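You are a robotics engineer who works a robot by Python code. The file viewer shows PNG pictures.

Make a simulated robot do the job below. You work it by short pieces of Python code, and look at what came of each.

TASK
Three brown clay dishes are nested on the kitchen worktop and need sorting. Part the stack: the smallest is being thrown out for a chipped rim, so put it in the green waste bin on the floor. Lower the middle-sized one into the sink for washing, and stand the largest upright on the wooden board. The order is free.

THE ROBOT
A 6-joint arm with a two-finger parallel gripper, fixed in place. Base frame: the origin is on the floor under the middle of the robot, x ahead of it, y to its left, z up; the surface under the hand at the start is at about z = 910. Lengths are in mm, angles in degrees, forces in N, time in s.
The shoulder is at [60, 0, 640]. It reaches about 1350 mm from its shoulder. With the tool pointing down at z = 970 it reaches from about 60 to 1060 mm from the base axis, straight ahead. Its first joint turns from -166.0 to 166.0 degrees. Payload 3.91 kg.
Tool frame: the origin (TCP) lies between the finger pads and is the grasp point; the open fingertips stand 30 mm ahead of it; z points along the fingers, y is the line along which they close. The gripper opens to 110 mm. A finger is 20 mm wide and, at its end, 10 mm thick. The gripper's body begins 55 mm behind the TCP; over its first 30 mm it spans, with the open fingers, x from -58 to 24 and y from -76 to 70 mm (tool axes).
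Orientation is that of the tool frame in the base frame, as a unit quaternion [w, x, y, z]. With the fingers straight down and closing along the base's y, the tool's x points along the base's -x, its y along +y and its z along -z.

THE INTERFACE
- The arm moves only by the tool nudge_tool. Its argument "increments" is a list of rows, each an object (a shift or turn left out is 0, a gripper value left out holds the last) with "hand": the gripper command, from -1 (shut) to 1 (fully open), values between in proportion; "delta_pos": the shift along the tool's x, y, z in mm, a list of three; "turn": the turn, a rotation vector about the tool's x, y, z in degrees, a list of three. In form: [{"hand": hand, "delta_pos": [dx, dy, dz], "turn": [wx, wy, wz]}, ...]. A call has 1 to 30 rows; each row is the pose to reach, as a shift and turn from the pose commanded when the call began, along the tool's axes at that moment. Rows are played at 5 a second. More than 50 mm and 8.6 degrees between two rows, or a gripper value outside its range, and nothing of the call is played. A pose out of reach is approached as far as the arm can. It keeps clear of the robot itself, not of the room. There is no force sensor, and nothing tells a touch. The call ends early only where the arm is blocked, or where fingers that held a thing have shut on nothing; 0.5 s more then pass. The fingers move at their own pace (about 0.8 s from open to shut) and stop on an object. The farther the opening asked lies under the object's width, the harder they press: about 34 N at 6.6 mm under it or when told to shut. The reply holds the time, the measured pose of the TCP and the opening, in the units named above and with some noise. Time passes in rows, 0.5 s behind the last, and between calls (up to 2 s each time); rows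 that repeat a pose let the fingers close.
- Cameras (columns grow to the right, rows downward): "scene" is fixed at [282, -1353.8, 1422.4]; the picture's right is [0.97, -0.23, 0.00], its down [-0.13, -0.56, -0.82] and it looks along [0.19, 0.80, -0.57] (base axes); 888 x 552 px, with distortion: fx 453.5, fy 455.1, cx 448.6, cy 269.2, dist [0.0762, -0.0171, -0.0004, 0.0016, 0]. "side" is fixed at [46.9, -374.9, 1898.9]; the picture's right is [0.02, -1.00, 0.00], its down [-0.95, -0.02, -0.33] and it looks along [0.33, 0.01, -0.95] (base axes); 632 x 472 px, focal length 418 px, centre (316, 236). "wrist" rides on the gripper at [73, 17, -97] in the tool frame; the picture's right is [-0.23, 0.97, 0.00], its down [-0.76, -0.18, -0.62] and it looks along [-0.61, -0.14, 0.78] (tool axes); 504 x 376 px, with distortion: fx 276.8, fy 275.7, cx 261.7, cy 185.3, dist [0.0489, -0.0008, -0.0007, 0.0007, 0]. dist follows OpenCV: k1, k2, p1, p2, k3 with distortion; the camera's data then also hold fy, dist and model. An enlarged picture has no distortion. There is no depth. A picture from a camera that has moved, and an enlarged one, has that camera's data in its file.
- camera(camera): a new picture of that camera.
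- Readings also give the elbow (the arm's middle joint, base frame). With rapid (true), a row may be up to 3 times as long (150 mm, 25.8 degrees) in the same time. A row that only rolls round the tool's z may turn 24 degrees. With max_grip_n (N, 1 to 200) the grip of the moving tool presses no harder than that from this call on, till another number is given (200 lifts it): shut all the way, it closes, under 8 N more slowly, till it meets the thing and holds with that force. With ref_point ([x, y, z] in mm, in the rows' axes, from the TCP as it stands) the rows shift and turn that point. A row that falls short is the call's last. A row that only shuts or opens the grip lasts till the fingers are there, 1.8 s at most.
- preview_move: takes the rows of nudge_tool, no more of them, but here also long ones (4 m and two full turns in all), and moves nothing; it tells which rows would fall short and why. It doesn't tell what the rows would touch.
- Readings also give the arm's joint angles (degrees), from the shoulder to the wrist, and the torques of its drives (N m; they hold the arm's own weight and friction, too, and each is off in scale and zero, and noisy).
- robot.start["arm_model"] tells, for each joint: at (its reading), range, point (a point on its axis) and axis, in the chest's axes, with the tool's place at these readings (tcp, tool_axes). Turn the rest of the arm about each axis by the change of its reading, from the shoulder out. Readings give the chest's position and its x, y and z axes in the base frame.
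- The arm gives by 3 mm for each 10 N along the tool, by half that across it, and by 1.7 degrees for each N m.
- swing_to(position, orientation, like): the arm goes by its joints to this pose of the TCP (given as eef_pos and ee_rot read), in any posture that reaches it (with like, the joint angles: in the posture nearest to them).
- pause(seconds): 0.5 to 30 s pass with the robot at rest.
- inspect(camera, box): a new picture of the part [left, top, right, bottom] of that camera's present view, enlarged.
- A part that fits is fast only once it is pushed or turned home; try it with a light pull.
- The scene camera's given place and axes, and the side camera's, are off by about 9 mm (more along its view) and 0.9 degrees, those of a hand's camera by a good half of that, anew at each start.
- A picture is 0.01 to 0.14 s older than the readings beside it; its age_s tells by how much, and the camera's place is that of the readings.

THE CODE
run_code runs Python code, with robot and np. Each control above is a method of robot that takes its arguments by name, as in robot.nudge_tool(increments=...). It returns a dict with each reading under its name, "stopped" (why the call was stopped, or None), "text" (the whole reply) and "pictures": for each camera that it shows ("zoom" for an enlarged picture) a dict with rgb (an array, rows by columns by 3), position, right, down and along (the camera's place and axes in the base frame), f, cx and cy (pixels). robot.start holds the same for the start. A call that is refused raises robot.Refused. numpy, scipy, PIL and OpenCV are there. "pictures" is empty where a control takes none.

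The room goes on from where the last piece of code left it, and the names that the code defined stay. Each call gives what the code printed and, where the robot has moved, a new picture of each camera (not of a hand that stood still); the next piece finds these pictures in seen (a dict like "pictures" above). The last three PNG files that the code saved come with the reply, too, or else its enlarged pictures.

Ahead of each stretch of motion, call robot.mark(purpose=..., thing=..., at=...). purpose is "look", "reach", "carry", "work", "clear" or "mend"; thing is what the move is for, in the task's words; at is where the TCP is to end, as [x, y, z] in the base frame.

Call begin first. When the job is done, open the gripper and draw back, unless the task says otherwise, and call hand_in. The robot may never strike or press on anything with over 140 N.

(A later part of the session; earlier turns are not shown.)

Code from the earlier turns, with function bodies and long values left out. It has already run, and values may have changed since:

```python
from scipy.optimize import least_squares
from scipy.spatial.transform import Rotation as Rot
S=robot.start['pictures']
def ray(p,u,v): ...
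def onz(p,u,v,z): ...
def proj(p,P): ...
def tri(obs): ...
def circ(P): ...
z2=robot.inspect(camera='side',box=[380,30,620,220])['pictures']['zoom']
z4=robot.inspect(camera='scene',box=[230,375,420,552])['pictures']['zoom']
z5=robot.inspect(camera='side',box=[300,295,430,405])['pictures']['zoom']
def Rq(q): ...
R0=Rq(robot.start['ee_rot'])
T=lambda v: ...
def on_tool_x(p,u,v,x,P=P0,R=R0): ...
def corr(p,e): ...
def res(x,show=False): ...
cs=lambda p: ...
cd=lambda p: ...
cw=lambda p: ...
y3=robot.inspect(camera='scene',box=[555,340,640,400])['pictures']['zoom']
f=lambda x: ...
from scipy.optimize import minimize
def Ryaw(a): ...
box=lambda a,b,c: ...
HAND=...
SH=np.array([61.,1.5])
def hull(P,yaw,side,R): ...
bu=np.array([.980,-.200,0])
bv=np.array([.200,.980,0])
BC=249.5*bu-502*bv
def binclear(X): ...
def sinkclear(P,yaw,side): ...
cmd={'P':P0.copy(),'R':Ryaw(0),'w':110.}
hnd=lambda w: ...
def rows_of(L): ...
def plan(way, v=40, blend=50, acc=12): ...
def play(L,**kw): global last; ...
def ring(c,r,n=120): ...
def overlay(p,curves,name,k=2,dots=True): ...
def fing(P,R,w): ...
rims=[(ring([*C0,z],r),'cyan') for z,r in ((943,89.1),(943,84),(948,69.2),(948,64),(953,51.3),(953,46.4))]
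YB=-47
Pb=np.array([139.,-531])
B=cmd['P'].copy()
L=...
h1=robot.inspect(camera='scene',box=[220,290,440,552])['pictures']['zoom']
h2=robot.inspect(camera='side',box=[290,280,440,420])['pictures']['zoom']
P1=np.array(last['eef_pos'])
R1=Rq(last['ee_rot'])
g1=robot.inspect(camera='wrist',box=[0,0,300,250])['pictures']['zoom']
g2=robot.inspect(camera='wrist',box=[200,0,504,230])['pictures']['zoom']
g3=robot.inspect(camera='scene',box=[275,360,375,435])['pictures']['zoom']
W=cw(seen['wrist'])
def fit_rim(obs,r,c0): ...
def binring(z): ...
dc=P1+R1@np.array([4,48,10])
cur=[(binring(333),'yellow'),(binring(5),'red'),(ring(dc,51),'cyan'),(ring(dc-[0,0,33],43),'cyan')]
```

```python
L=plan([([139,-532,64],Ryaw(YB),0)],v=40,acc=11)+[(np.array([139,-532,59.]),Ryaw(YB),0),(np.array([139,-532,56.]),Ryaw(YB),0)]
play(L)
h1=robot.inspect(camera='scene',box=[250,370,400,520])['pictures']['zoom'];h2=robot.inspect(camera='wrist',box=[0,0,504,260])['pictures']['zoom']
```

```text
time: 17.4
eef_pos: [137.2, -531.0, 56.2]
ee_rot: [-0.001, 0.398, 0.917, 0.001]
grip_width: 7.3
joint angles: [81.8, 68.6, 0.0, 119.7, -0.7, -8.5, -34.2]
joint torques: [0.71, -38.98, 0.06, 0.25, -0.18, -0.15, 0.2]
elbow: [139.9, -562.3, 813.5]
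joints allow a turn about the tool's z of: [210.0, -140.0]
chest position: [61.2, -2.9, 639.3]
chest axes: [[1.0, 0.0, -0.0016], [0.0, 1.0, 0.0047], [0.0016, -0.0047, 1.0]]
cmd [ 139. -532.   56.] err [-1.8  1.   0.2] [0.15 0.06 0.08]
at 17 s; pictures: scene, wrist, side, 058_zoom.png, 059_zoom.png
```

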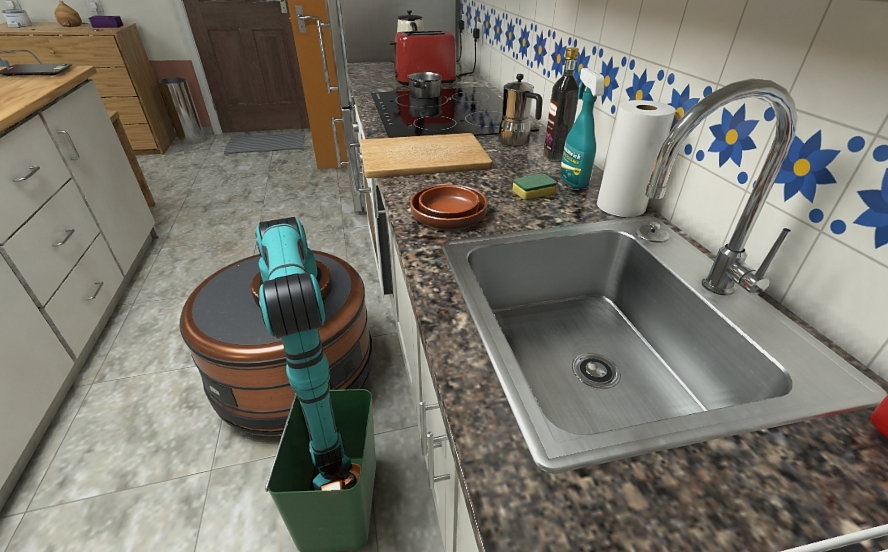

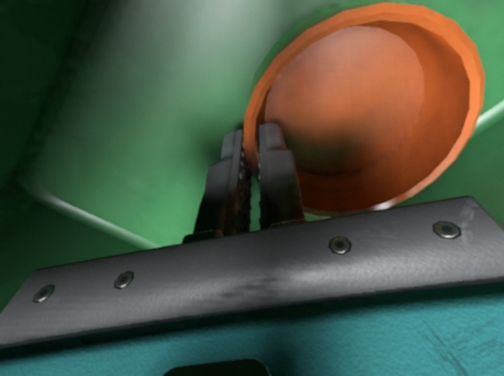

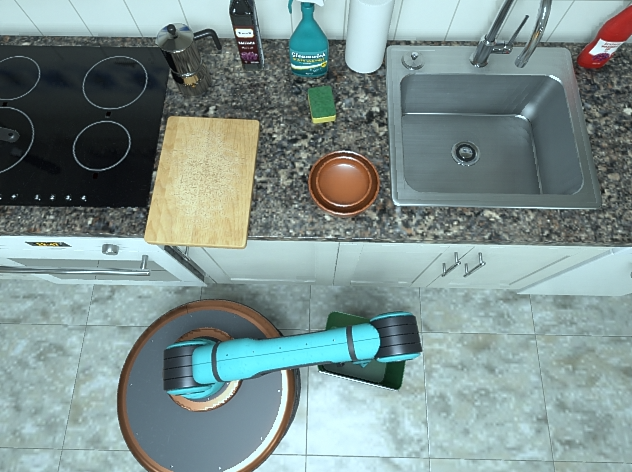

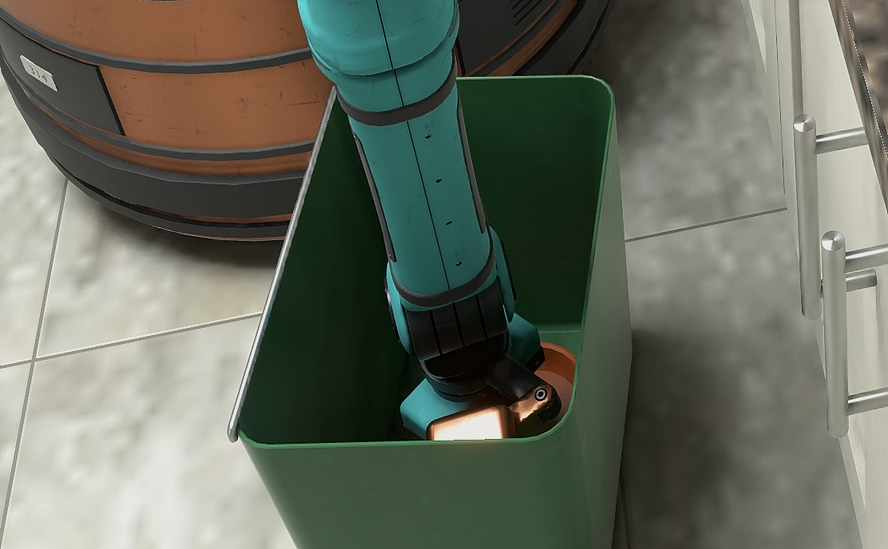

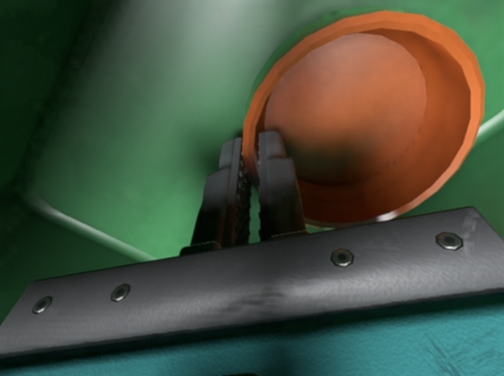

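```python
W=cw(seen['wrist'])
for z in (-5,0,5,10,15):
    print(z,[ (round((onz(W,*uv,z)-BC)@bu,1),round((onz(W,*uv,z)-BC)@bv,1)) for uv in [(55,201),(150,245),(490,117),(25,170),(60,75),(88,15)]])
x,f=fit_rim([(cw(g2),np.array([(160,400),(205,275),(330,115),(480,37),(615,11),(740,25),(838,79),(904,158),(933,250),(915,390),(850,515),(715,640),(560,698),(400,702)])/2-.25)],51,dc);print(x,f,x[:3]-P1)
```

```text
-5 [(np.float64(-78.7), np.float64(-144.0)), (np.float64(0.0), np.float64(-146.1)), (np.float64(101.4), np.float64(103.2)), (np.float64(-102.8), np.float64(-126.6)), (np.float64(-105.9), np.float64(-43.4)), (np.float64(-104.8), np.float64(-4.3))]
0 [(np.float64(-77.9), np.float64(-137.5)), (np.float64(-1.7), np.float64(-139.5)), (np.float64(96.6), np.float64(102.1)), (np.float64(-101.3), np.float64(-120.6)), (np.float64(-104.4), np.float64(-40.0)), (np.float64(-103.2), np.float64(-2.1))]
5 [(np.float64(-77.2), np.float64(-131.0)), (np.float64(-3.4), np.float64(-133.0)), (np.float64(91.8), np.float64(101.0)), (np.float64(-99.9), np.float64(-114.7)), (np.float64(-102.8), np.float64(-36.6)), (np.float64(-101.7), np.float64(0.1))]
10 [(np.float64(-76.5), np.float64(-124.6)), (np.float64(-5.1), np.float64(-126.4)), (np.float64(87.0), np.float64(99.9)), (np.float64(-98.4), np.float64(-108.7)), (np.float64(-101.3), np.float64(-33.2)), (np.float64(-100.2), np.float64(2.3))]
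15 [(np.float64(-75.8), np.float64(-118.1)), (np.float64(-6.8), np.float64(-119.9)), (np.float64(82.2), np.float64(98.9)), (np.float64(-97.0), np.float64(-102.8)), (np.float64(-99.8), np.float64(-29.8)), (np.float64(-98.7), np.float64(4.5))]
[ 170.2  -495.64  407.02   -0.43   -0.88] [ 0.46 -0.52  0.2  -0.17 -0.08  0.16  0.05  0.11  0.11 -0.37 -0.21  0.59
 -0.24 -0.12] [ 33.9   33.76 -13.88]
at 17 s; pictures: none, as the robot has not moved
```

```python
play([(np.array([139,-532,52.]),Ryaw(YB),0),(np.array([139,-532,48.5]),Ryaw(YB),0)])
robot.mark(purpose='clear',thing='smallest dish',at=[139,-532,420])
play([(cmd['P'],Ryaw(YB),22)])
```

```text
time: 18.3
eef_pos: [137.4, -530.2, 50.3]
ee_rot: [0.0, 0.398, 0.917, 0.001]
grip_width: 7.3
joint angles: [81.8, 69.2, 0.0, 119.3, -0.6, -8.8, -34.3]
joint torques: [2.08, -38.53, 0.48, -0.1, -0.21, 0.06, 0.22]
elbow: [140.9, -561.6, 805.1]
joints allow a turn about the tool's z of: [210.0, -140.0]
chest position: [61.2, -2.9, 639.3]
chest axes: [[1.0, 0.0, -0.0016], [0.0, 1.0, 0.0047], [0.0016, -0.0047, 1.0]]
cmd [ 139.  -532.    48.5] err [-1.6  1.8  1.8] [ 0.11 -0.05  0.08]
time: 18.9
eef_pos: [137.4, -530.7, 50.0]
ee_rot: [-0.001, 0.398, 0.917, 0.001]
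grip_width: 21.6
joint angles: [81.8, 69.3, 0.0, 119.2, -0.3, -8.7, -34.6]
joint torques: [1.32, -38.11, 0.43, 0.16, -0.1, 0.0, 0.02]
elbow: [140.5, -565.0, 805.7]
joints allow a turn about the tool's z of: [210.0, -140.0]
chest position: [61.2, -2.8, 639.3]
chest axes: [[1.0, 0.0, -0.0016], [0.0, 1.0, 0.0046], [0.0016, -0.0046, 1.0]]
cmd [ 139.  -532.    48.5] err [-1.6  1.3  1.5] [0.15 0.06 0.08]
at 19 s; pictures: scene, wrist, side
```

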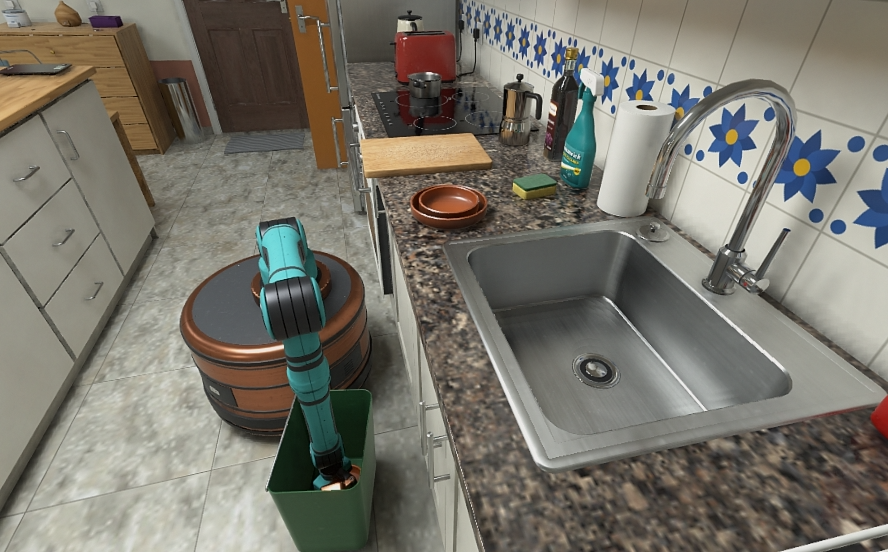

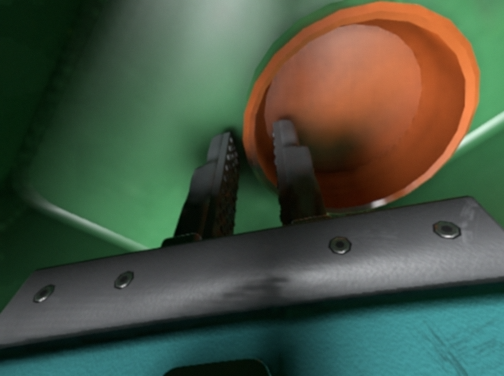

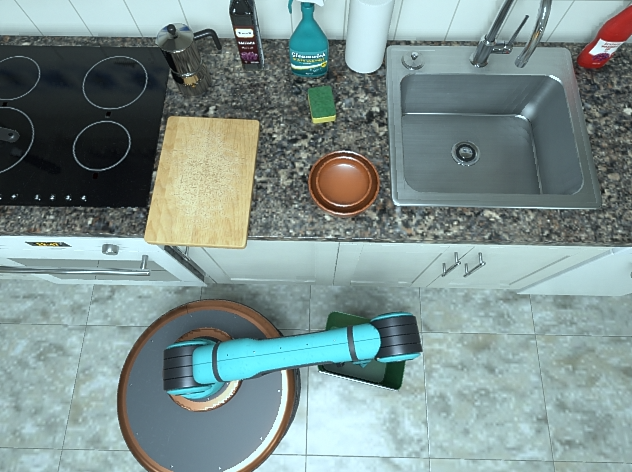

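```python
def hull(P,yaw,side,R):
    M=Ryaw(yaw);pts_=[P+HAND@M.T]
    t=np.linspace(0,2*np.pi,24,endpoint=False)
    pts_.append(P+np.c_[R*np.cos(t),side*(R-2.5)+R*np.sin(t),t*0+28]@M.T)
    r=P[:2]-SH;r=np.r_[r/np.linalg.norm(r),0];l=np.array([-r[1],r[0],0])
    pts_.append(P+np.vstack([box((60,120),(-42,0,28),(85,150)),box((60,80),(62,),(125,160))])@np.array([r,l,[0,0,1]]))
    pts_.append(P+np.c_[60*np.cos(t),60*np.sin(t),t*0+205])
    return np.vstack(pts_)
for side,yaws in ((-1,(-30,-20,-10,0,10,75,90)),(1,(-90,-60,-45))):
  for yaw in yaws:
    def g(x):
        c,sp,dr,_=sinkclear(np.r_[x,790],yaw,side);return -min(c,sp,dr+40)
    s=minimize(g,[610,-700],method='Nelder-Mead');print('sink',side,yaw,s.x.round(0),round(-s.fun,1),sinkclear(np.r_[s.x,790],yaw,side))
k1=robot.inspect(camera='scene',box=[630,70,820,305])['pictures']['zoom'];k2=robot.inspect(camera='side',box=[295,135,400,225])['pictures']['zoom'];k3=robot.inspect(camera='side',box=[120,100,320,260])['pictures']['zoom']
```

```text
sink -1 -30 [ 636. -689.] 26.5 (np.float64(26.49126098127155), np.float64(26.49126383970215), np.float64(30.757748929892074), array([ 602.34, -746.9 ]))
sink -1 -20 [ 627. -692.] 28.5 (np.float64(28.5214047204133), np.float64(28.521370994057783), np.float64(25.0877937799456), array([ 604.1, -754.9]))
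sink -1 -10 [ 623. -693.] 30.3 (np.float64(30.342198260176104), np.float64(30.342151583606103), np.float64(16.54522065303017), array([ 611.8 , -758.66]))
sink -1 0 [ 627. -690.] 30.3 (np.float64(30.259693784481897), np.float64(30.259692373702208), np.float64(4.829705632401186), array([ 627.18, -756.42]))
sink -1 10 [ 626. -691.] 28.1 (np.float64(28.125759361059153), np.float64(28.125771539923427), np.float64(-3.435474422472396), array([ 637.54, -756.45]))
sink -1 75 [ 608. -696.] 36.3 (np.float64(36.27570910392464), np.float64(36.275695987644355), np.float64(10.705398123942416), array([ 672.52, -713.53]))
sink -1 90 [ 602. -704.] 34.4 (np.float64(34.403599519616165), np.float64(34.403605657335355), np.float64(21.07689168538262), array([ 668.95, -703.79]))
sink 1 -90 [ 598. -717.] 29.7 (np.float64(29.711172938014926), np.float64(29.711178794517366), np.float64(10.919129286616354), array([ 664.26, -717.01]))
sink 1 -60 [ 601. -759.] 29.6 (np.float64(29.579923855332396), np.float64(29.579913465890506), np.float64(5.726167639774772), array([ 658.37, -726.18]))
sink 1 -45 [ 598. -759.] 32.1 (np.float64(32.115258454509586), np.float64(32.115280004344086), np.float64(25.094778530648313), array([ 644.82, -711.84]))
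at 19 s; pictures: 064_zoom.png, 065_zoom.png, 066_zoom.png
```

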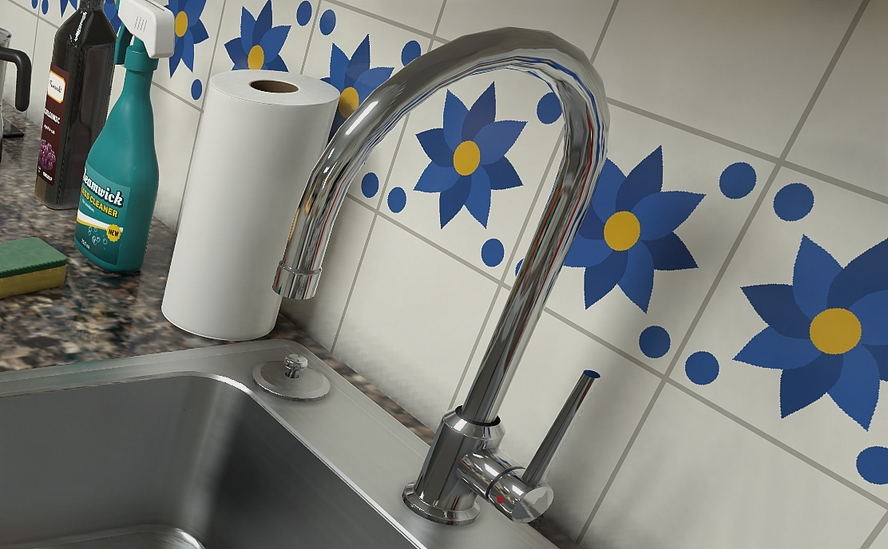

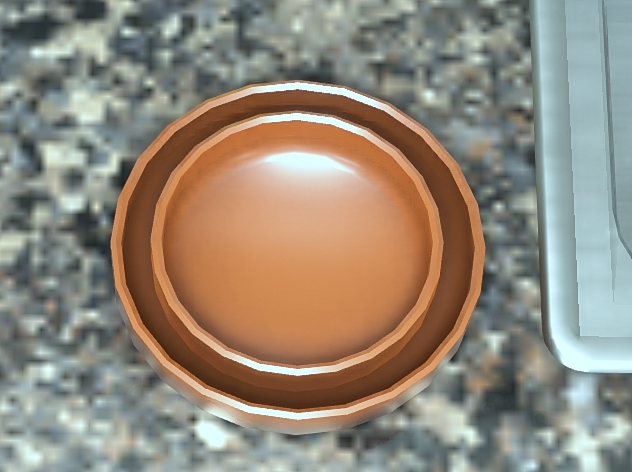

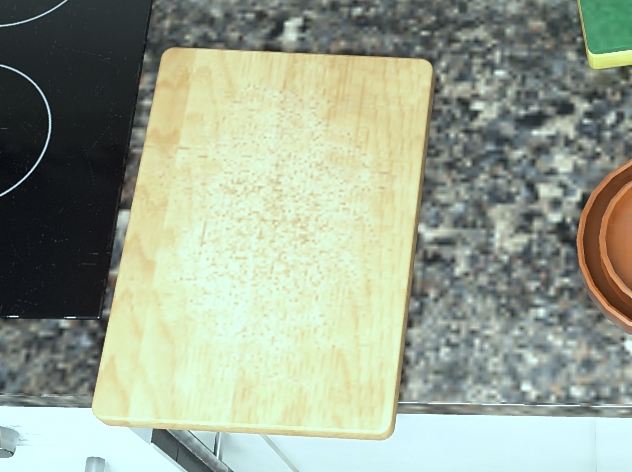

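```python
L=plan([([139,-532,500],Ryaw(YB),22),([150,-535,880],Ryaw(-42),15),([260,-525,1035],Ryaw(-30),15),([500,-496.5,1035],Ryaw(0),15),([511.5,-495.2,996],Ryaw(0),15)],v=48,blend=45,acc=13)
n=next(i for i,l in enumerate(L) if l[0][2]>410)+1
print(len(L),n);print(np.array([l[0] for l in L[-14:]]))
robot.mark(purpose='clear',thing='smallest dish',at=L[n-1][0].tolist())
L1=plan([L[n-1]],v=48,acc=15)
play(L1)
L2=plan([([139,-532,520],Ryaw(YB),22),([150,-535,880],Ryaw(-42),22),([260,-525,1035],Ryaw(-30),22),([500,-496.5,1035],Ryaw(0),22),([511.5,-495.2,996],Ryaw(0),22)],v=48,blend=45,acc=13)
L2=[(p,r,22 if i<8 else 15) for i,(p,r,w) in enumerate(L2)]
robot.mark(purpose='reach',thing='middle-sized dish',at=[510,-492,958])
play(L2)
g1=robot.inspect(camera='wrist',box=[175,0,504,230])['pictures']['zoom']
g2=robot.inspect(camera='wrist',box=[195,70,315,165])['pictures']['zoom']
g3=robot.inspect(camera='side',box=[300,295,430,405])['pictures']['zoom']
P1=np.array(last['eef_pos']);R1=Rq(last['ee_rot']);print(g1['position'])
overlay(cw(g1),rims[:4]+fing(P1,R1,last['grip_width']),'o1.png');overlay(cw(g2),rims[:4]+fing(P1,R1,last['grip_width']),'o2.png')
overlay(cd(g3),[(binring(333),'yellow')],'o3.png',1)
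```

```text
31 10
[[ 148.51 -534.59  828.63]
 [ 155.17 -534.38  873.75]
 [ 174.61 -532.76  914.56]
 [ 201.67 -530.3   952.81]
 [ 228.8  -527.84  991.03]
 [ 259.47 -524.81 1022.29]
 [ 299.71 -520.28 1034.78]
 [ 346.2  -514.76 1035.  ]
 [ 392.81 -509.23 1035.  ]
 [ 439.42 -503.69 1035.  ]
 [ 477.09 -499.23 1031.32]
 [ 500.23 -496.5  1021.67]
 [ 508.63 -495.52 1005.75]
 [ 511.5  -495.2   996.  ]]
time: 21.8
eef_pos: [138.2, -529.3, 453.9]
ee_rot: [-0.001, 0.398, 0.917, 0.001]
grip_width: 21.6
joint angles: [81.8, 25.3, 0.0, 133.8, 0.1, 20.8, -35.0]
joint torques: [1.38, -26.92, -0.26, -13.73, 0.05, -0.01, 0.1]
elbow: [105.5, -293.2, 1155.7]
joints allow a turn about the tool's z of: [200.0, -130.0]
chest position: [60.0, -1.8, 638.8]
chest axes: [[1.0, 0.0, -0.0014], [0.0, 1.0, 0.0031], [0.0014, -0.0031, 1.0]]
cmd [ 139.  -532.   453.3] err [-0.8  2.7  0.6] [0.15 0.06 0.08]
time: 27.3
eef_pos: [508.2, -495.8, 996.1]
ee_rot: [0.0, 0.001, 1.0, -0.001]
grip_width: 14.7
joint angles: [47.8, 6.6, 0.0, 90.2, 0.0, 82.9, -47.7]
joint torques: [1.57, -23.41, 0.8, -28.26, -0.09, 0.01, 0.02]
elbow: [136.8, -83.1, 1224.9]
joints allow a turn about the tool's z of: [220.0, -120.0]
chest position: [61.7, -1.6, 640.0]
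chest axes: [[1.0, 0.0, -0.0028], [0.0, 1.0, 0.002], [0.0028, -0.002, 1.0]]
cmd [ 511.5 -495.2  996. ] err [-3.3 -0.6  0.1] [-0.11 -0.   -0.11]
[ 435.4 -477.3 1093.7]
at 27 s; pictures: scene, wrist, side, o1.png, o2.png, o3.png
```

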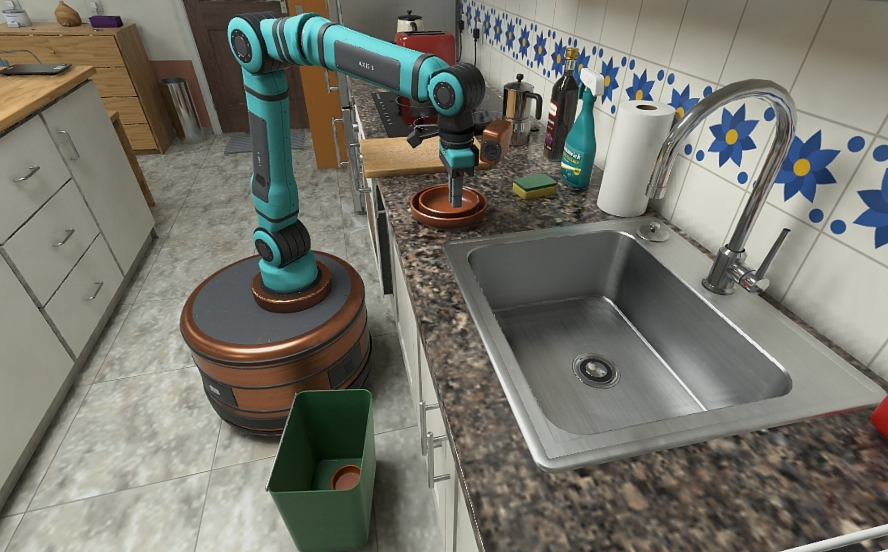

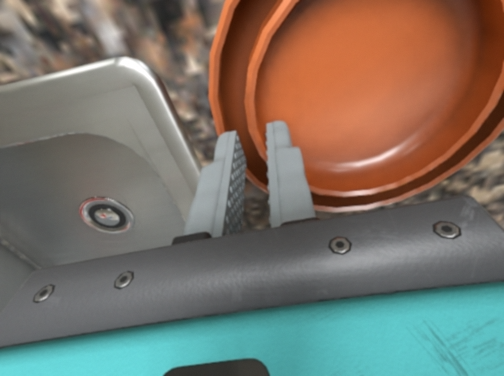

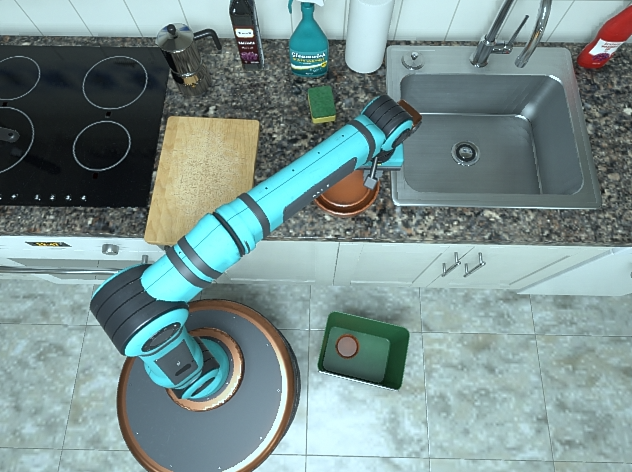

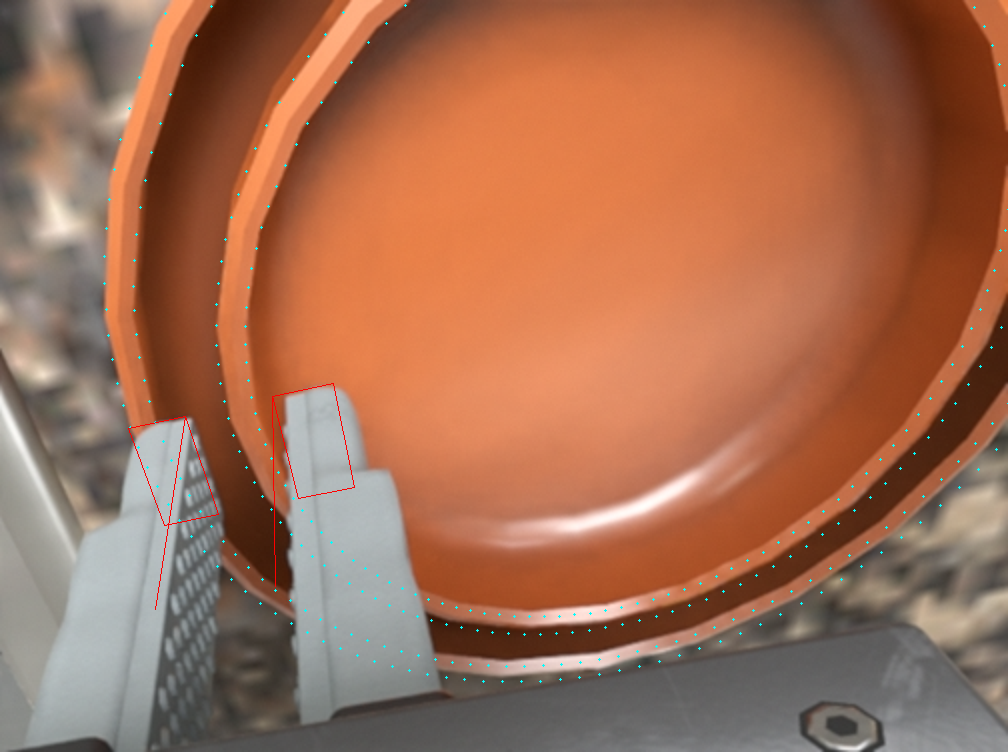

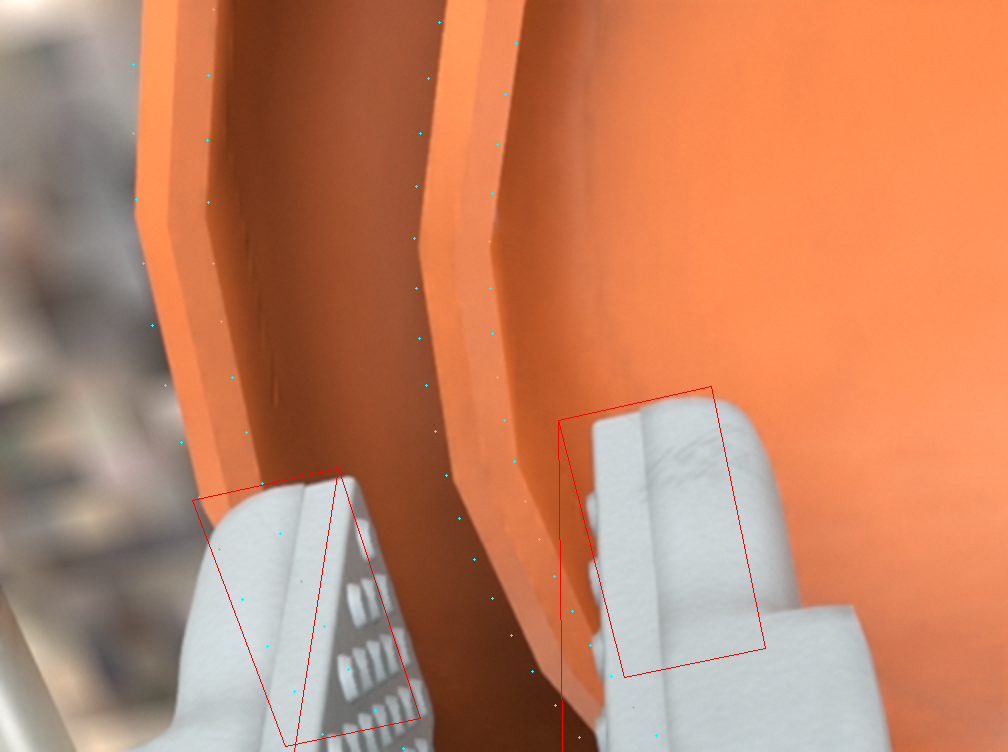

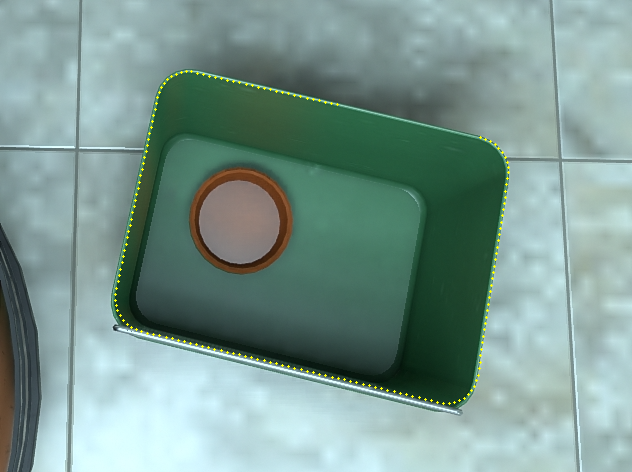

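```python
A0=np.c_[S['wrist']['right'],S['wrist']['down'],S['wrist']['along']];RC=R0.T@A0
def pose_from(p):
    R=np.c_[p['right'],p['down'],p['along']]@RC.T;return p['position']-R@np.array([73,17,-97.]),R
Pc,Rc=pose_from(g2);print(Pc,Rot.from_matrix(Rc@cmd['R'].T).as_rotvec(degrees=True))
p=cw(g2);h=lambda u,v:(u/2-.5,v/2-.5)
print('pad',onz(p,*h(355,478),Pc[2]-30),'inner pad',onz(p,*h(594,424),Pc[2]-30),'back',onz(p,*h(208,540),Pc[2]-25))
print('M outer',[onz(p,*h(*uv),947.5) for uv in [(419,245),(454,482),(545,672)]])
print('L inner',[onz(p,*h(*uv),942.5) for uv in [(207,215),(260,470)]])
```

```text
[ 508.43 -494.35  996.72] [-0.   -0.02 -0.03]
pad [ 498.8  -502.22  966.72] inner pad [ 498.71 -486.26  966.72] back [ 498.41 -511.51  971.72]
M outer [array([ 491.88, -496.88,  947.5 ]), array([ 510.06, -499.25,  947.5 ]), array([ 527.87, -496.55,  947.5 ])]
L inner [array([ 488.1 , -511.74,  942.5 ]), array([ 508.06, -514.33,  942.5 ])]
at 27 s; pictures: none, as the robot has not moved
```

```python
B=cmd['P'].copy()
L=[(B+np.array(d),Ryaw(0),15) for d in [(0.5,0.8,-7),(0.8,1.2,-14),(0.8,1.5,-19),(0.8,2.8,-22),(0.8,3.0,-26),(0.8,2.8,-31),(0.8,2.6,-35),(0.8,2.5,-37.3)]]
play(L)
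h1=robot.inspect(camera='wrist',box=[160,0,504,230]);h2=robot.inspect(camera='scene',box=[400,160,500,235]);print(pose_from(h1['pictures']['zoom'])[0])
```

```text
time: 29.4
eef_pos: [510.4, -492.0, 959.3]
ee_rot: [0.0, 0.001, 1.0, -0.001]
grip_width: 14.7
joint angles: [47.6, 6.8, 0.0, 93.8, 0.0, 79.1, -47.5]
joint torques: [1.1, -23.03, 0.19, -27.98, -0.13, -0.21, 0.19]
elbow: [138.0, -85.6, 1223.6]
joints allow a turn about the tool's z of: [220.0, -120.0]
chest position: [61.7, -1.6, 640.0]
chest axes: [[1.0, 0.0, -0.0028], [0.0, 1.0, 0.002], [0.0028, -0.002, 1.0]]
cmd [ 512.3 -492.7  958.7] err [-1.9  0.7  0.6] [-0.11  0.   -0.11]
[ 508.83 -492.38  960.14]
at 29 s; pictures: scene, wrist, side, 074_zoom.png, 075_zoom.png
```

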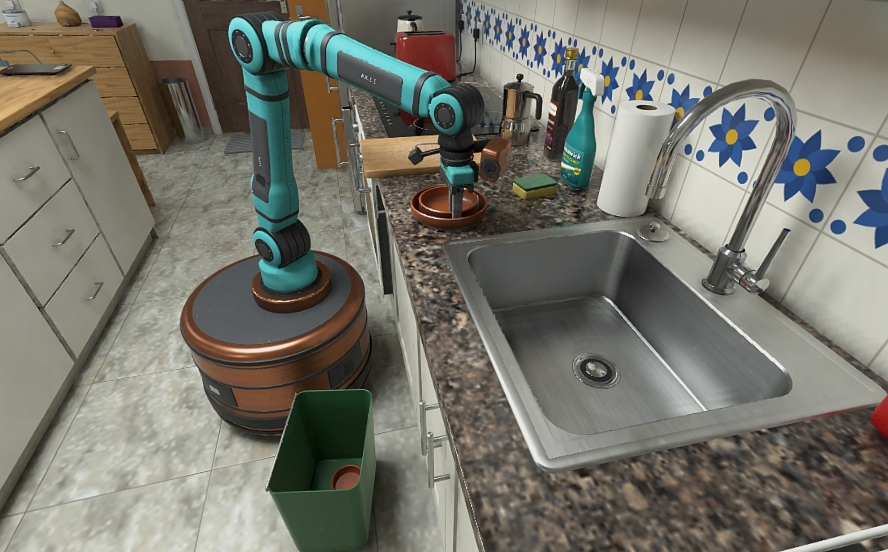

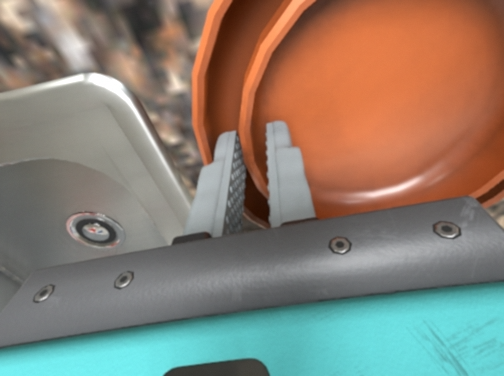

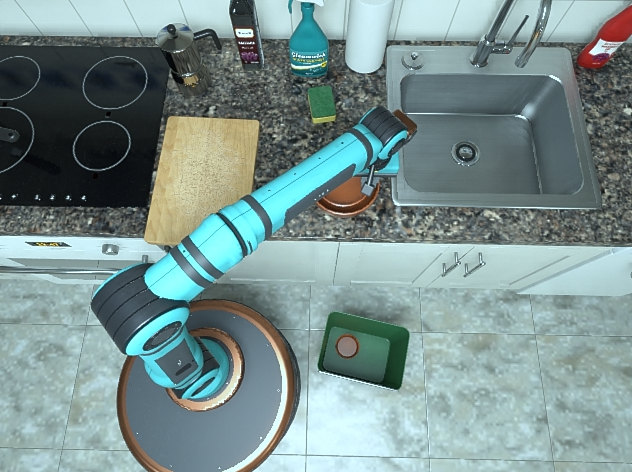

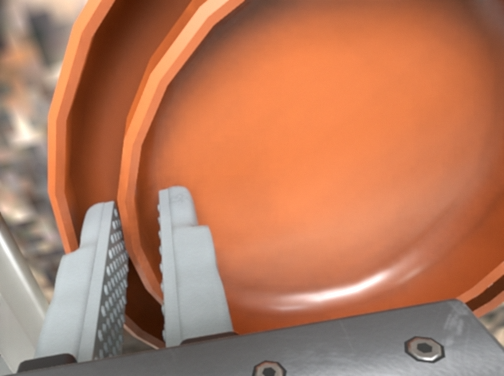

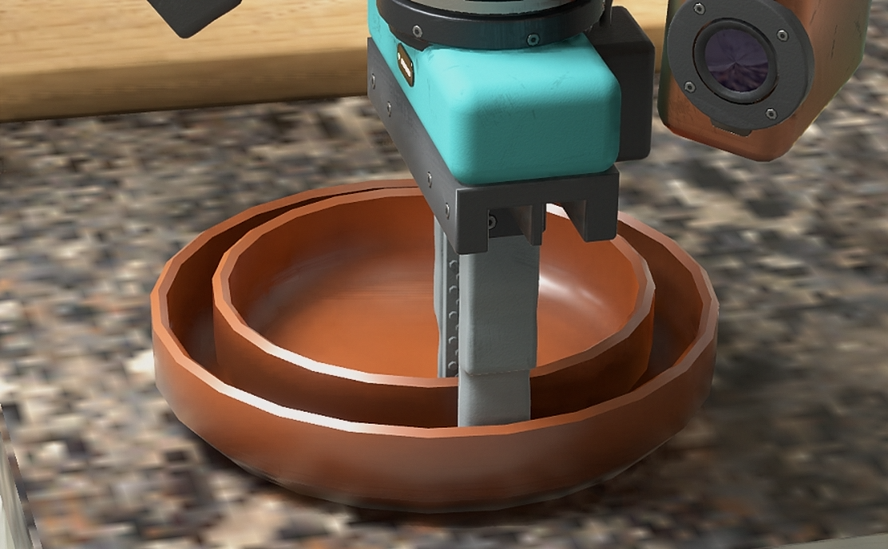

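```python
play([(cmd['P'],Ryaw(0),0)])
h1=robot.inspect(camera='wrist',box=[160,0,504,230]);h2=robot.inspect(camera='scene',box=[400,160,500,235])
print('spout',tri([(cs(k1),294,292),(cd(z2),365,84)]))
B=cmd['P'].copy()
L=plan([(B+[0,0,75],Ryaw(0),0),([588,-750,1025],Ryaw(-45),0),([594,-756,945],Ryaw(-45),0)],v=40,blend=35,acc=11)
for p,r,_ in L:
    yaw=Rot.from_matrix(r@Ryaw(0).T).as_rotvec(degrees=True)[2];X=hull(p,yaw,1,69)
    print(p,round(yaw),round(np.hypot(np.minimum(X[:,0]-730,0),X[:,1]+818).min()-14))
print(robot.preview_move(increments=rows_of(L+[(np.array([600,-758,785]),Ryaw(-45),0)]))['text'])
```

```text
time: 29.9
eef_pos: [510.6, -491.8, 959.5]
ee_rot: [0.0, 0.001, 1.0, 0.0]
grip_width: 7.5
joint angles: [47.6, 6.8, 0.0, 93.8, 0.0, 79.1, -47.5]
joint torques: [1.37, -22.89, 0.2, -28.51, 0.03, -0.08, 0.07]
elbow: [139.4, -86.8, 1220.6]
joints allow a turn about the tool's z of: [220.0, -120.0]
chest position: [61.7, -1.6, 640.0]
chest axes: [[1.0, 0.0, -0.0028], [0.0, 1.0, 0.002], [0.0028, -0.002, 1.0]]
cmd [ 512.3 -492.7  958.7] err [-1.7  0.9  0.8] [ 0.    0.   -0.11]
spout (array([ 729.79, -817.2 , 1116.  ]), [0.6, 0.6])
[ 512.3  -492.7   969.48] 0 254
[ 512.3  -492.7   991.05] 0 254
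[ 513.63 -497.22 1018.5 ] -1 249
[ 520.52 -520.65 1032.34] -5 228
[ 531.4  -557.62 1031.5 ] -11 194
[ 542.39 -594.99 1030.24] -18 157
[ 553.39 -632.35 1028.98] -24 121
[ 564.38 -669.72 1027.71] -31 85
[ 575.38 -707.09 1026.45] -37 55
[ 585.03 -738.74 1018.93] -43 39
[ 590.05 -751.76  996.05] -45 37
[ 592.07 -754.07  970.74] -45 35
[ 593.36 -755.36  953.58] -45 35
[ 594. -756.  945.] -45 34
every row is in reach
at 30 s; pictures: scene, wrist, side, 078_zoom.png, 079_zoom.png
```

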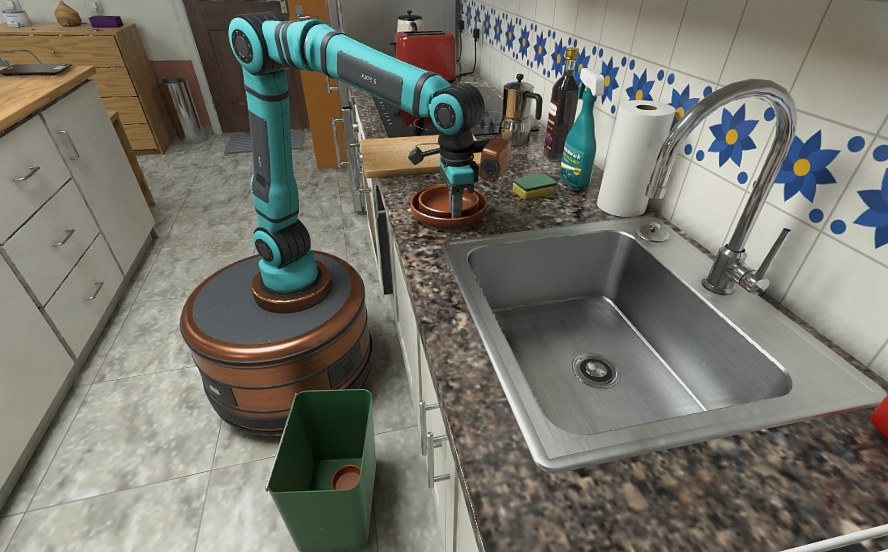

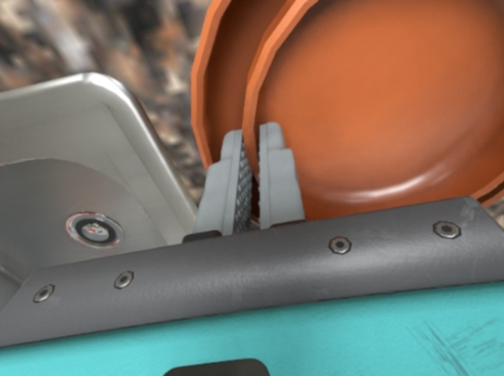

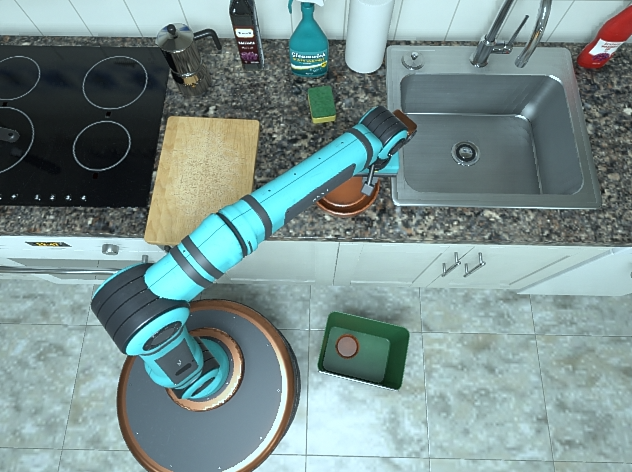

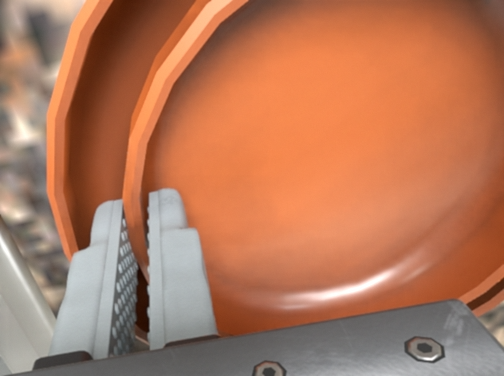

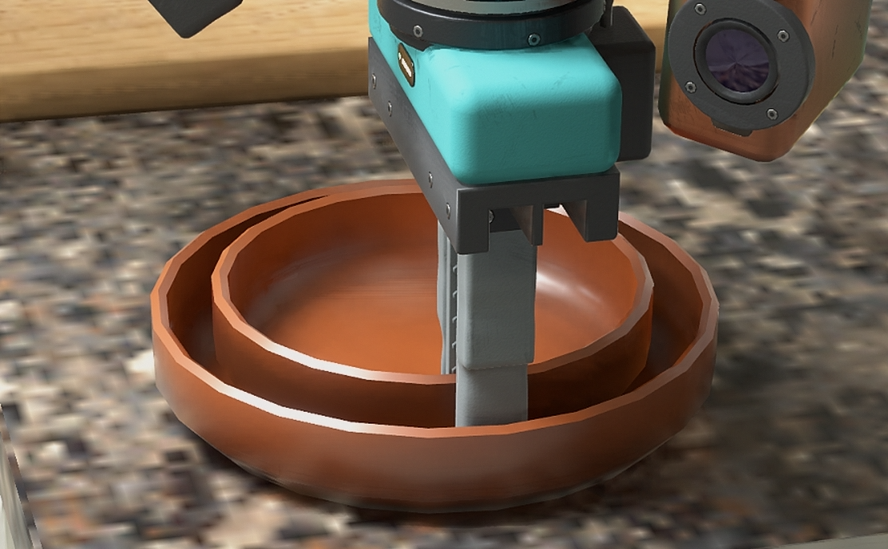

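```python
robot.mark(purpose='carry',thing='middle-sized dish',at=[600,-758,790])
play(L)
h1=robot.inspect(camera='scene',box=[470,130,690,320])['pictures']['zoom'];h2=robot.inspect(camera='side',box=[390,90,520,200])['pictures']['zoom'];h3=robot.inspect(camera='wrist',box=[0,0,504,300])['pictures']['zoom']
```

```text
time: 33.2
eef_pos: [592.5, -754.2, 946.0]
ee_rot: [-0.003, 0.381, 0.925, -0.002]
grip_width: 7.5
joint angles: [54.8, 34.2, 0.0, 55.2, -0.3, 90.5, -9.9]
joint torques: [1.07, -40.9, 0.39, -29.88, 0.04, -0.01, 0.02]
elbow: [275.5, -301.1, 1106.2]
joints allow a turn about the tool's z of: [180.0, -160.0]
chest position: [62.5, -3.7, 639.3]
chest axes: [[1.0, 0.0, -0.0038], [0.0001, 1.0, 0.0041], [0.0038, -0.0041, 1.0]]
cmd [ 594. -756.  945.] err [-1.5  1.8  1. ] [-0.08  0.41  0.23]
at 33 s; pictures: scene, wrist, side, 083_zoom.png, 084_zoom.png, 085_zoom.png
```

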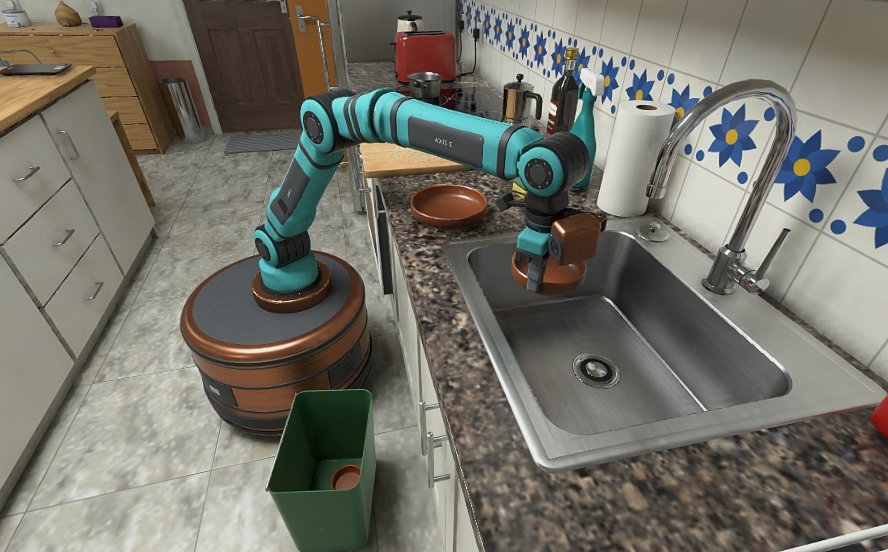

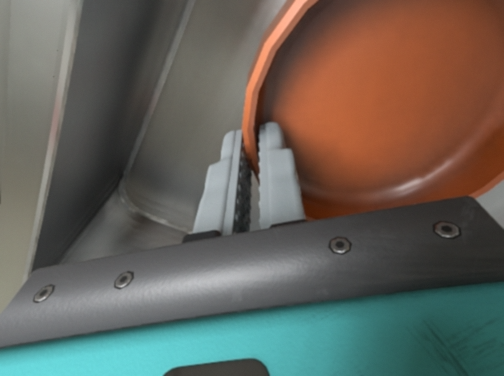

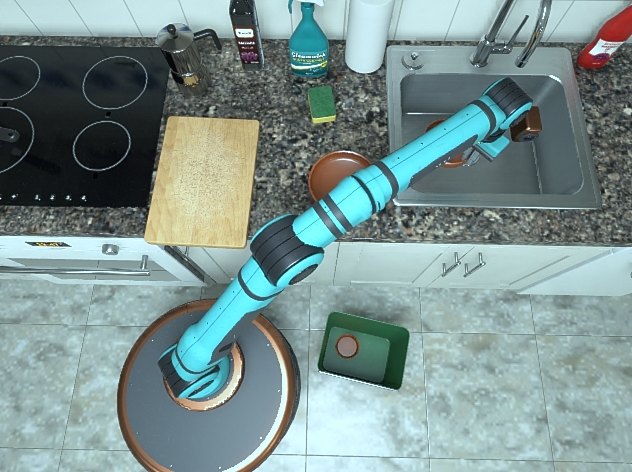

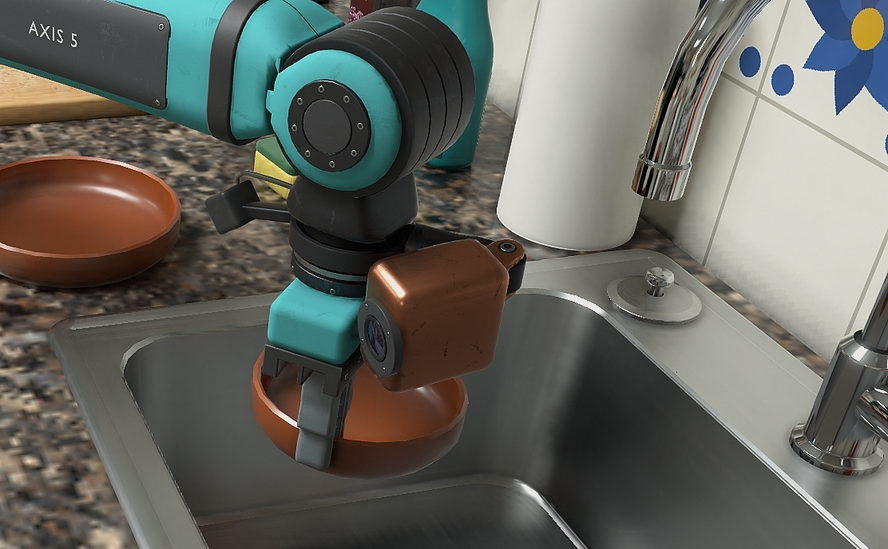

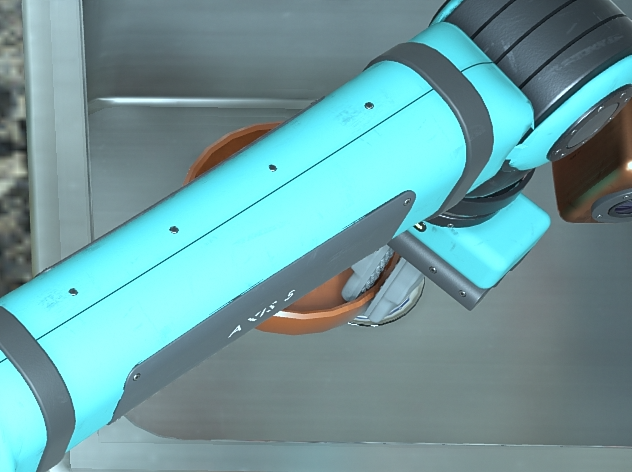

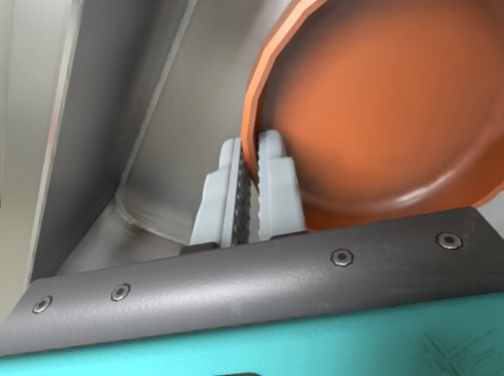

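```python
P1,R1=pose_from(h3);print(P1)
dc=P1+R1@np.array([0,66,14])
x,f=fit_rim([(cs(h1),[(251,380),(256,361),(263,403),(290,423),(350,443),(400,444),(440,434),(465,412),(466,390)]),(cd(h2),[(186,175),(205,148),(245,128),(275,122),(300,321),(345,311),(378,287)]),(cw(h3),[(243,120),(247,85),(262,48),(290,5),(500,192),(478,204)])],68.8,dc);print(x,f,x[:3]-P1)
obs=[(cs(y3),[(216,243),(651,330),(380,122),(490,442)]),(cd(z2),[(194,303),(268,308),(228,274),(233,338)])]
f_=lambda x:np.concatenate([[np.linalg.norm(onz(p,u,v,x[2])[:2]-x[:2])-x[3] for u,v in uv] for p,uv in obs])
s=least_squares(f_,[714,-819,743,45]);print('drain',s.x,s.fun)
def wp(pos): q=dict(S['wrist']);q['position']=np.array(pos);return cw(q)
print(tri([(wp([436.3,-458.9,1100.7]),98,214),(wp([435.1,-454,1060.3]),84,232),(wp([435.4,-477.3,1093.7]),107,214),(cs(y3),435,270),(cd(z2),231,306)]))
for uv in [(80,0),(57,140),(32,275)]:print('front rim',onz(cw(h3),*uv,914))
for uv in [(192,5),(160,90),(122,185)]:print('front floor',onz(cw(h3),*uv,745))
```

```text
[ 591.99 -755.48  946.01]
[ 637.76 -704.06  932.05   -1.88    1.55] [ 0.23 -0.26 -0.   -0.43  0.02 -0.48  0.3   1.64  2.63 -0.56  1.55  1.6
  2.77  0.49 -0.43 -1.62  1.83  2.35  1.78  1.22 -0.78 -2.86] [ 45.76  51.42 -13.96]
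drain [ 714.08 -818.9   743.97   45.42] [-0.51  0.33  0.19 -0.19  0.41  0.38 -0.72  0.11]
(array([ 713.24, -818.48,  742.52]), [0.7, 1.1, 2.9, 3.2, 1.0])
front rim [ 501.48 -735.07  914.  ]
front rim [ 502.93 -803.75  914.  ]
front rim [ 503.86 -935.09  914.  ]
front floor [ 516.4 -743.9  745. ]
front floor [ 517.54 -829.79  745.  ]
front floor [ 516.96 -973.44  745.  ]
at 33 s; pictures: none, as the robot has not moved
```

```python
RS=Rot.from_rotvec([1.8,-1.6,0],degrees=True).as_matrix()@Ryaw(-45)
L=plan([([604,-760,797],RS,0)],v=35,acc=11)+[(np.array([604,-760,z]),RS,0) for z in (792,788.5,786)]
play(L)
h1=robot.inspect(camera='scene',box=[480,270,630,380])['pictures']['zoom'];h3=robot.inspect(camera='wrist',box=[0,0,504,300])['pictures']['zoom']
```

```text
time: 35.6
eef_pos: [602.6, -759.3, 787.6]
ee_rot: [0.008, 0.382, 0.924, 0.02]
grip_width: 7.5
joint angles: [55.0, 36.3, 0.0, 68.1, 2.5, 75.7, -10.6]
joint torques: [1.45, -42.28, 0.22, -29.51, 0.12, -0.13, 0.14]
elbow: [285.2, -320.2, 1087.1]
joints allow a turn about the tool's z of: [180.0, -160.0]
chest position: [62.6, -3.8, 639.3]
chest axes: [[1.0, 0.0, -0.0039], [0.0, 1.0, 0.0042], [0.0039, -0.0042, 1.0]]
cmd [ 604. -760.  786.] err [-1.4  0.7  1.6] [-0.03 -0.13  0.08]
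at 36 s; pictures: scene, wrist, side, 088_zoom.png, 089_zoom.png
```

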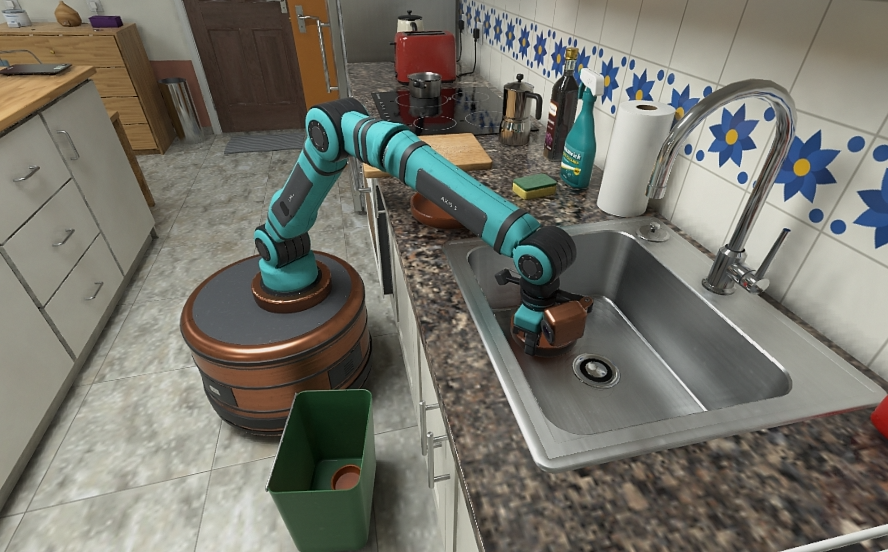

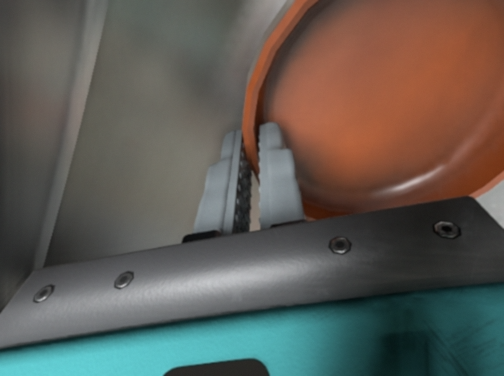

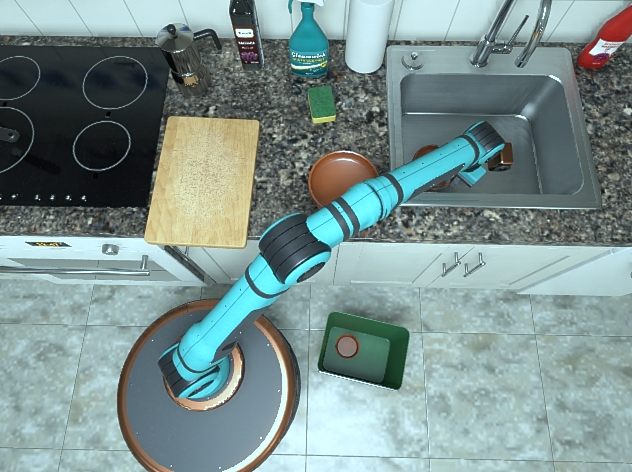

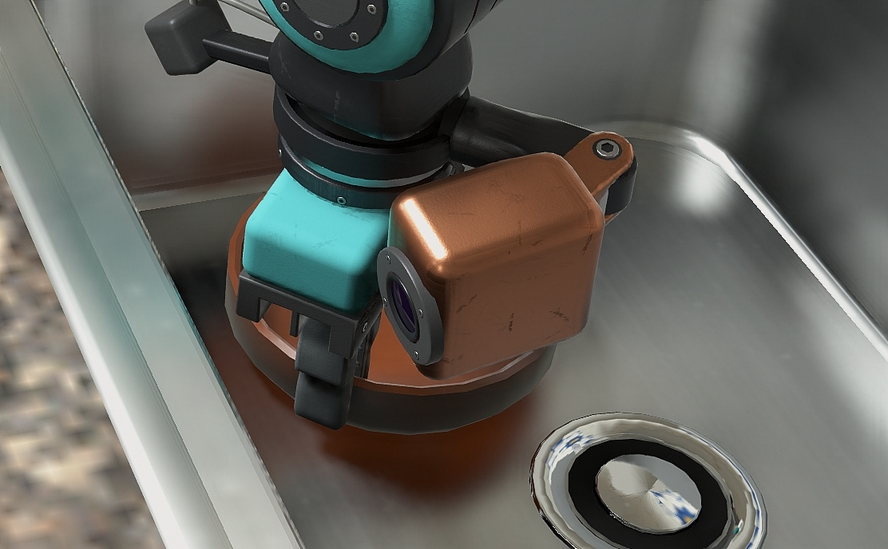

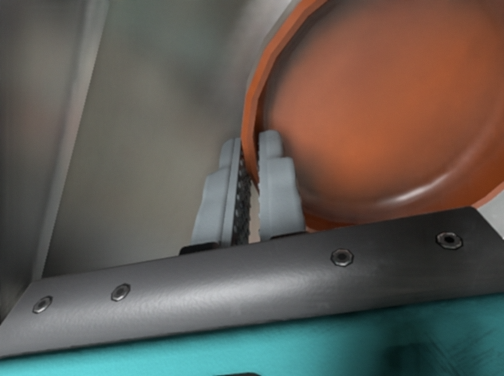

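```python
play([(np.array([604,-760,783.]),RS,0)])
```

```text
time: 36.4
eef_pos: [603.8, -759.3, 785.4]
ee_rot: [0.008, 0.382, 0.924, 0.02]
grip_width: 7.5
joint angles: [55.0, 36.3, 0.0, 68.4, 2.5, 75.4, -10.7]
joint torques: [1.8, -41.37, 0.1, -29.5, 0.0, 0.01, 0.07]
elbow: [285.2, -320.2, 1087.1]
joints allow a turn about the tool's z of: [180.0, -160.0]
chest position: [62.6, -3.7, 639.3]
chest axes: [[1.0, 0.0, -0.0039], [0.0, 1.0, 0.0041], [0.0039, -0.0041, 1.0]]
cmd [ 604. -760.  783.] err [-0.2  0.7  2.4] [-0.03 -0.13  0.08]
at 36 s; pictures: scene, wrist, side
```

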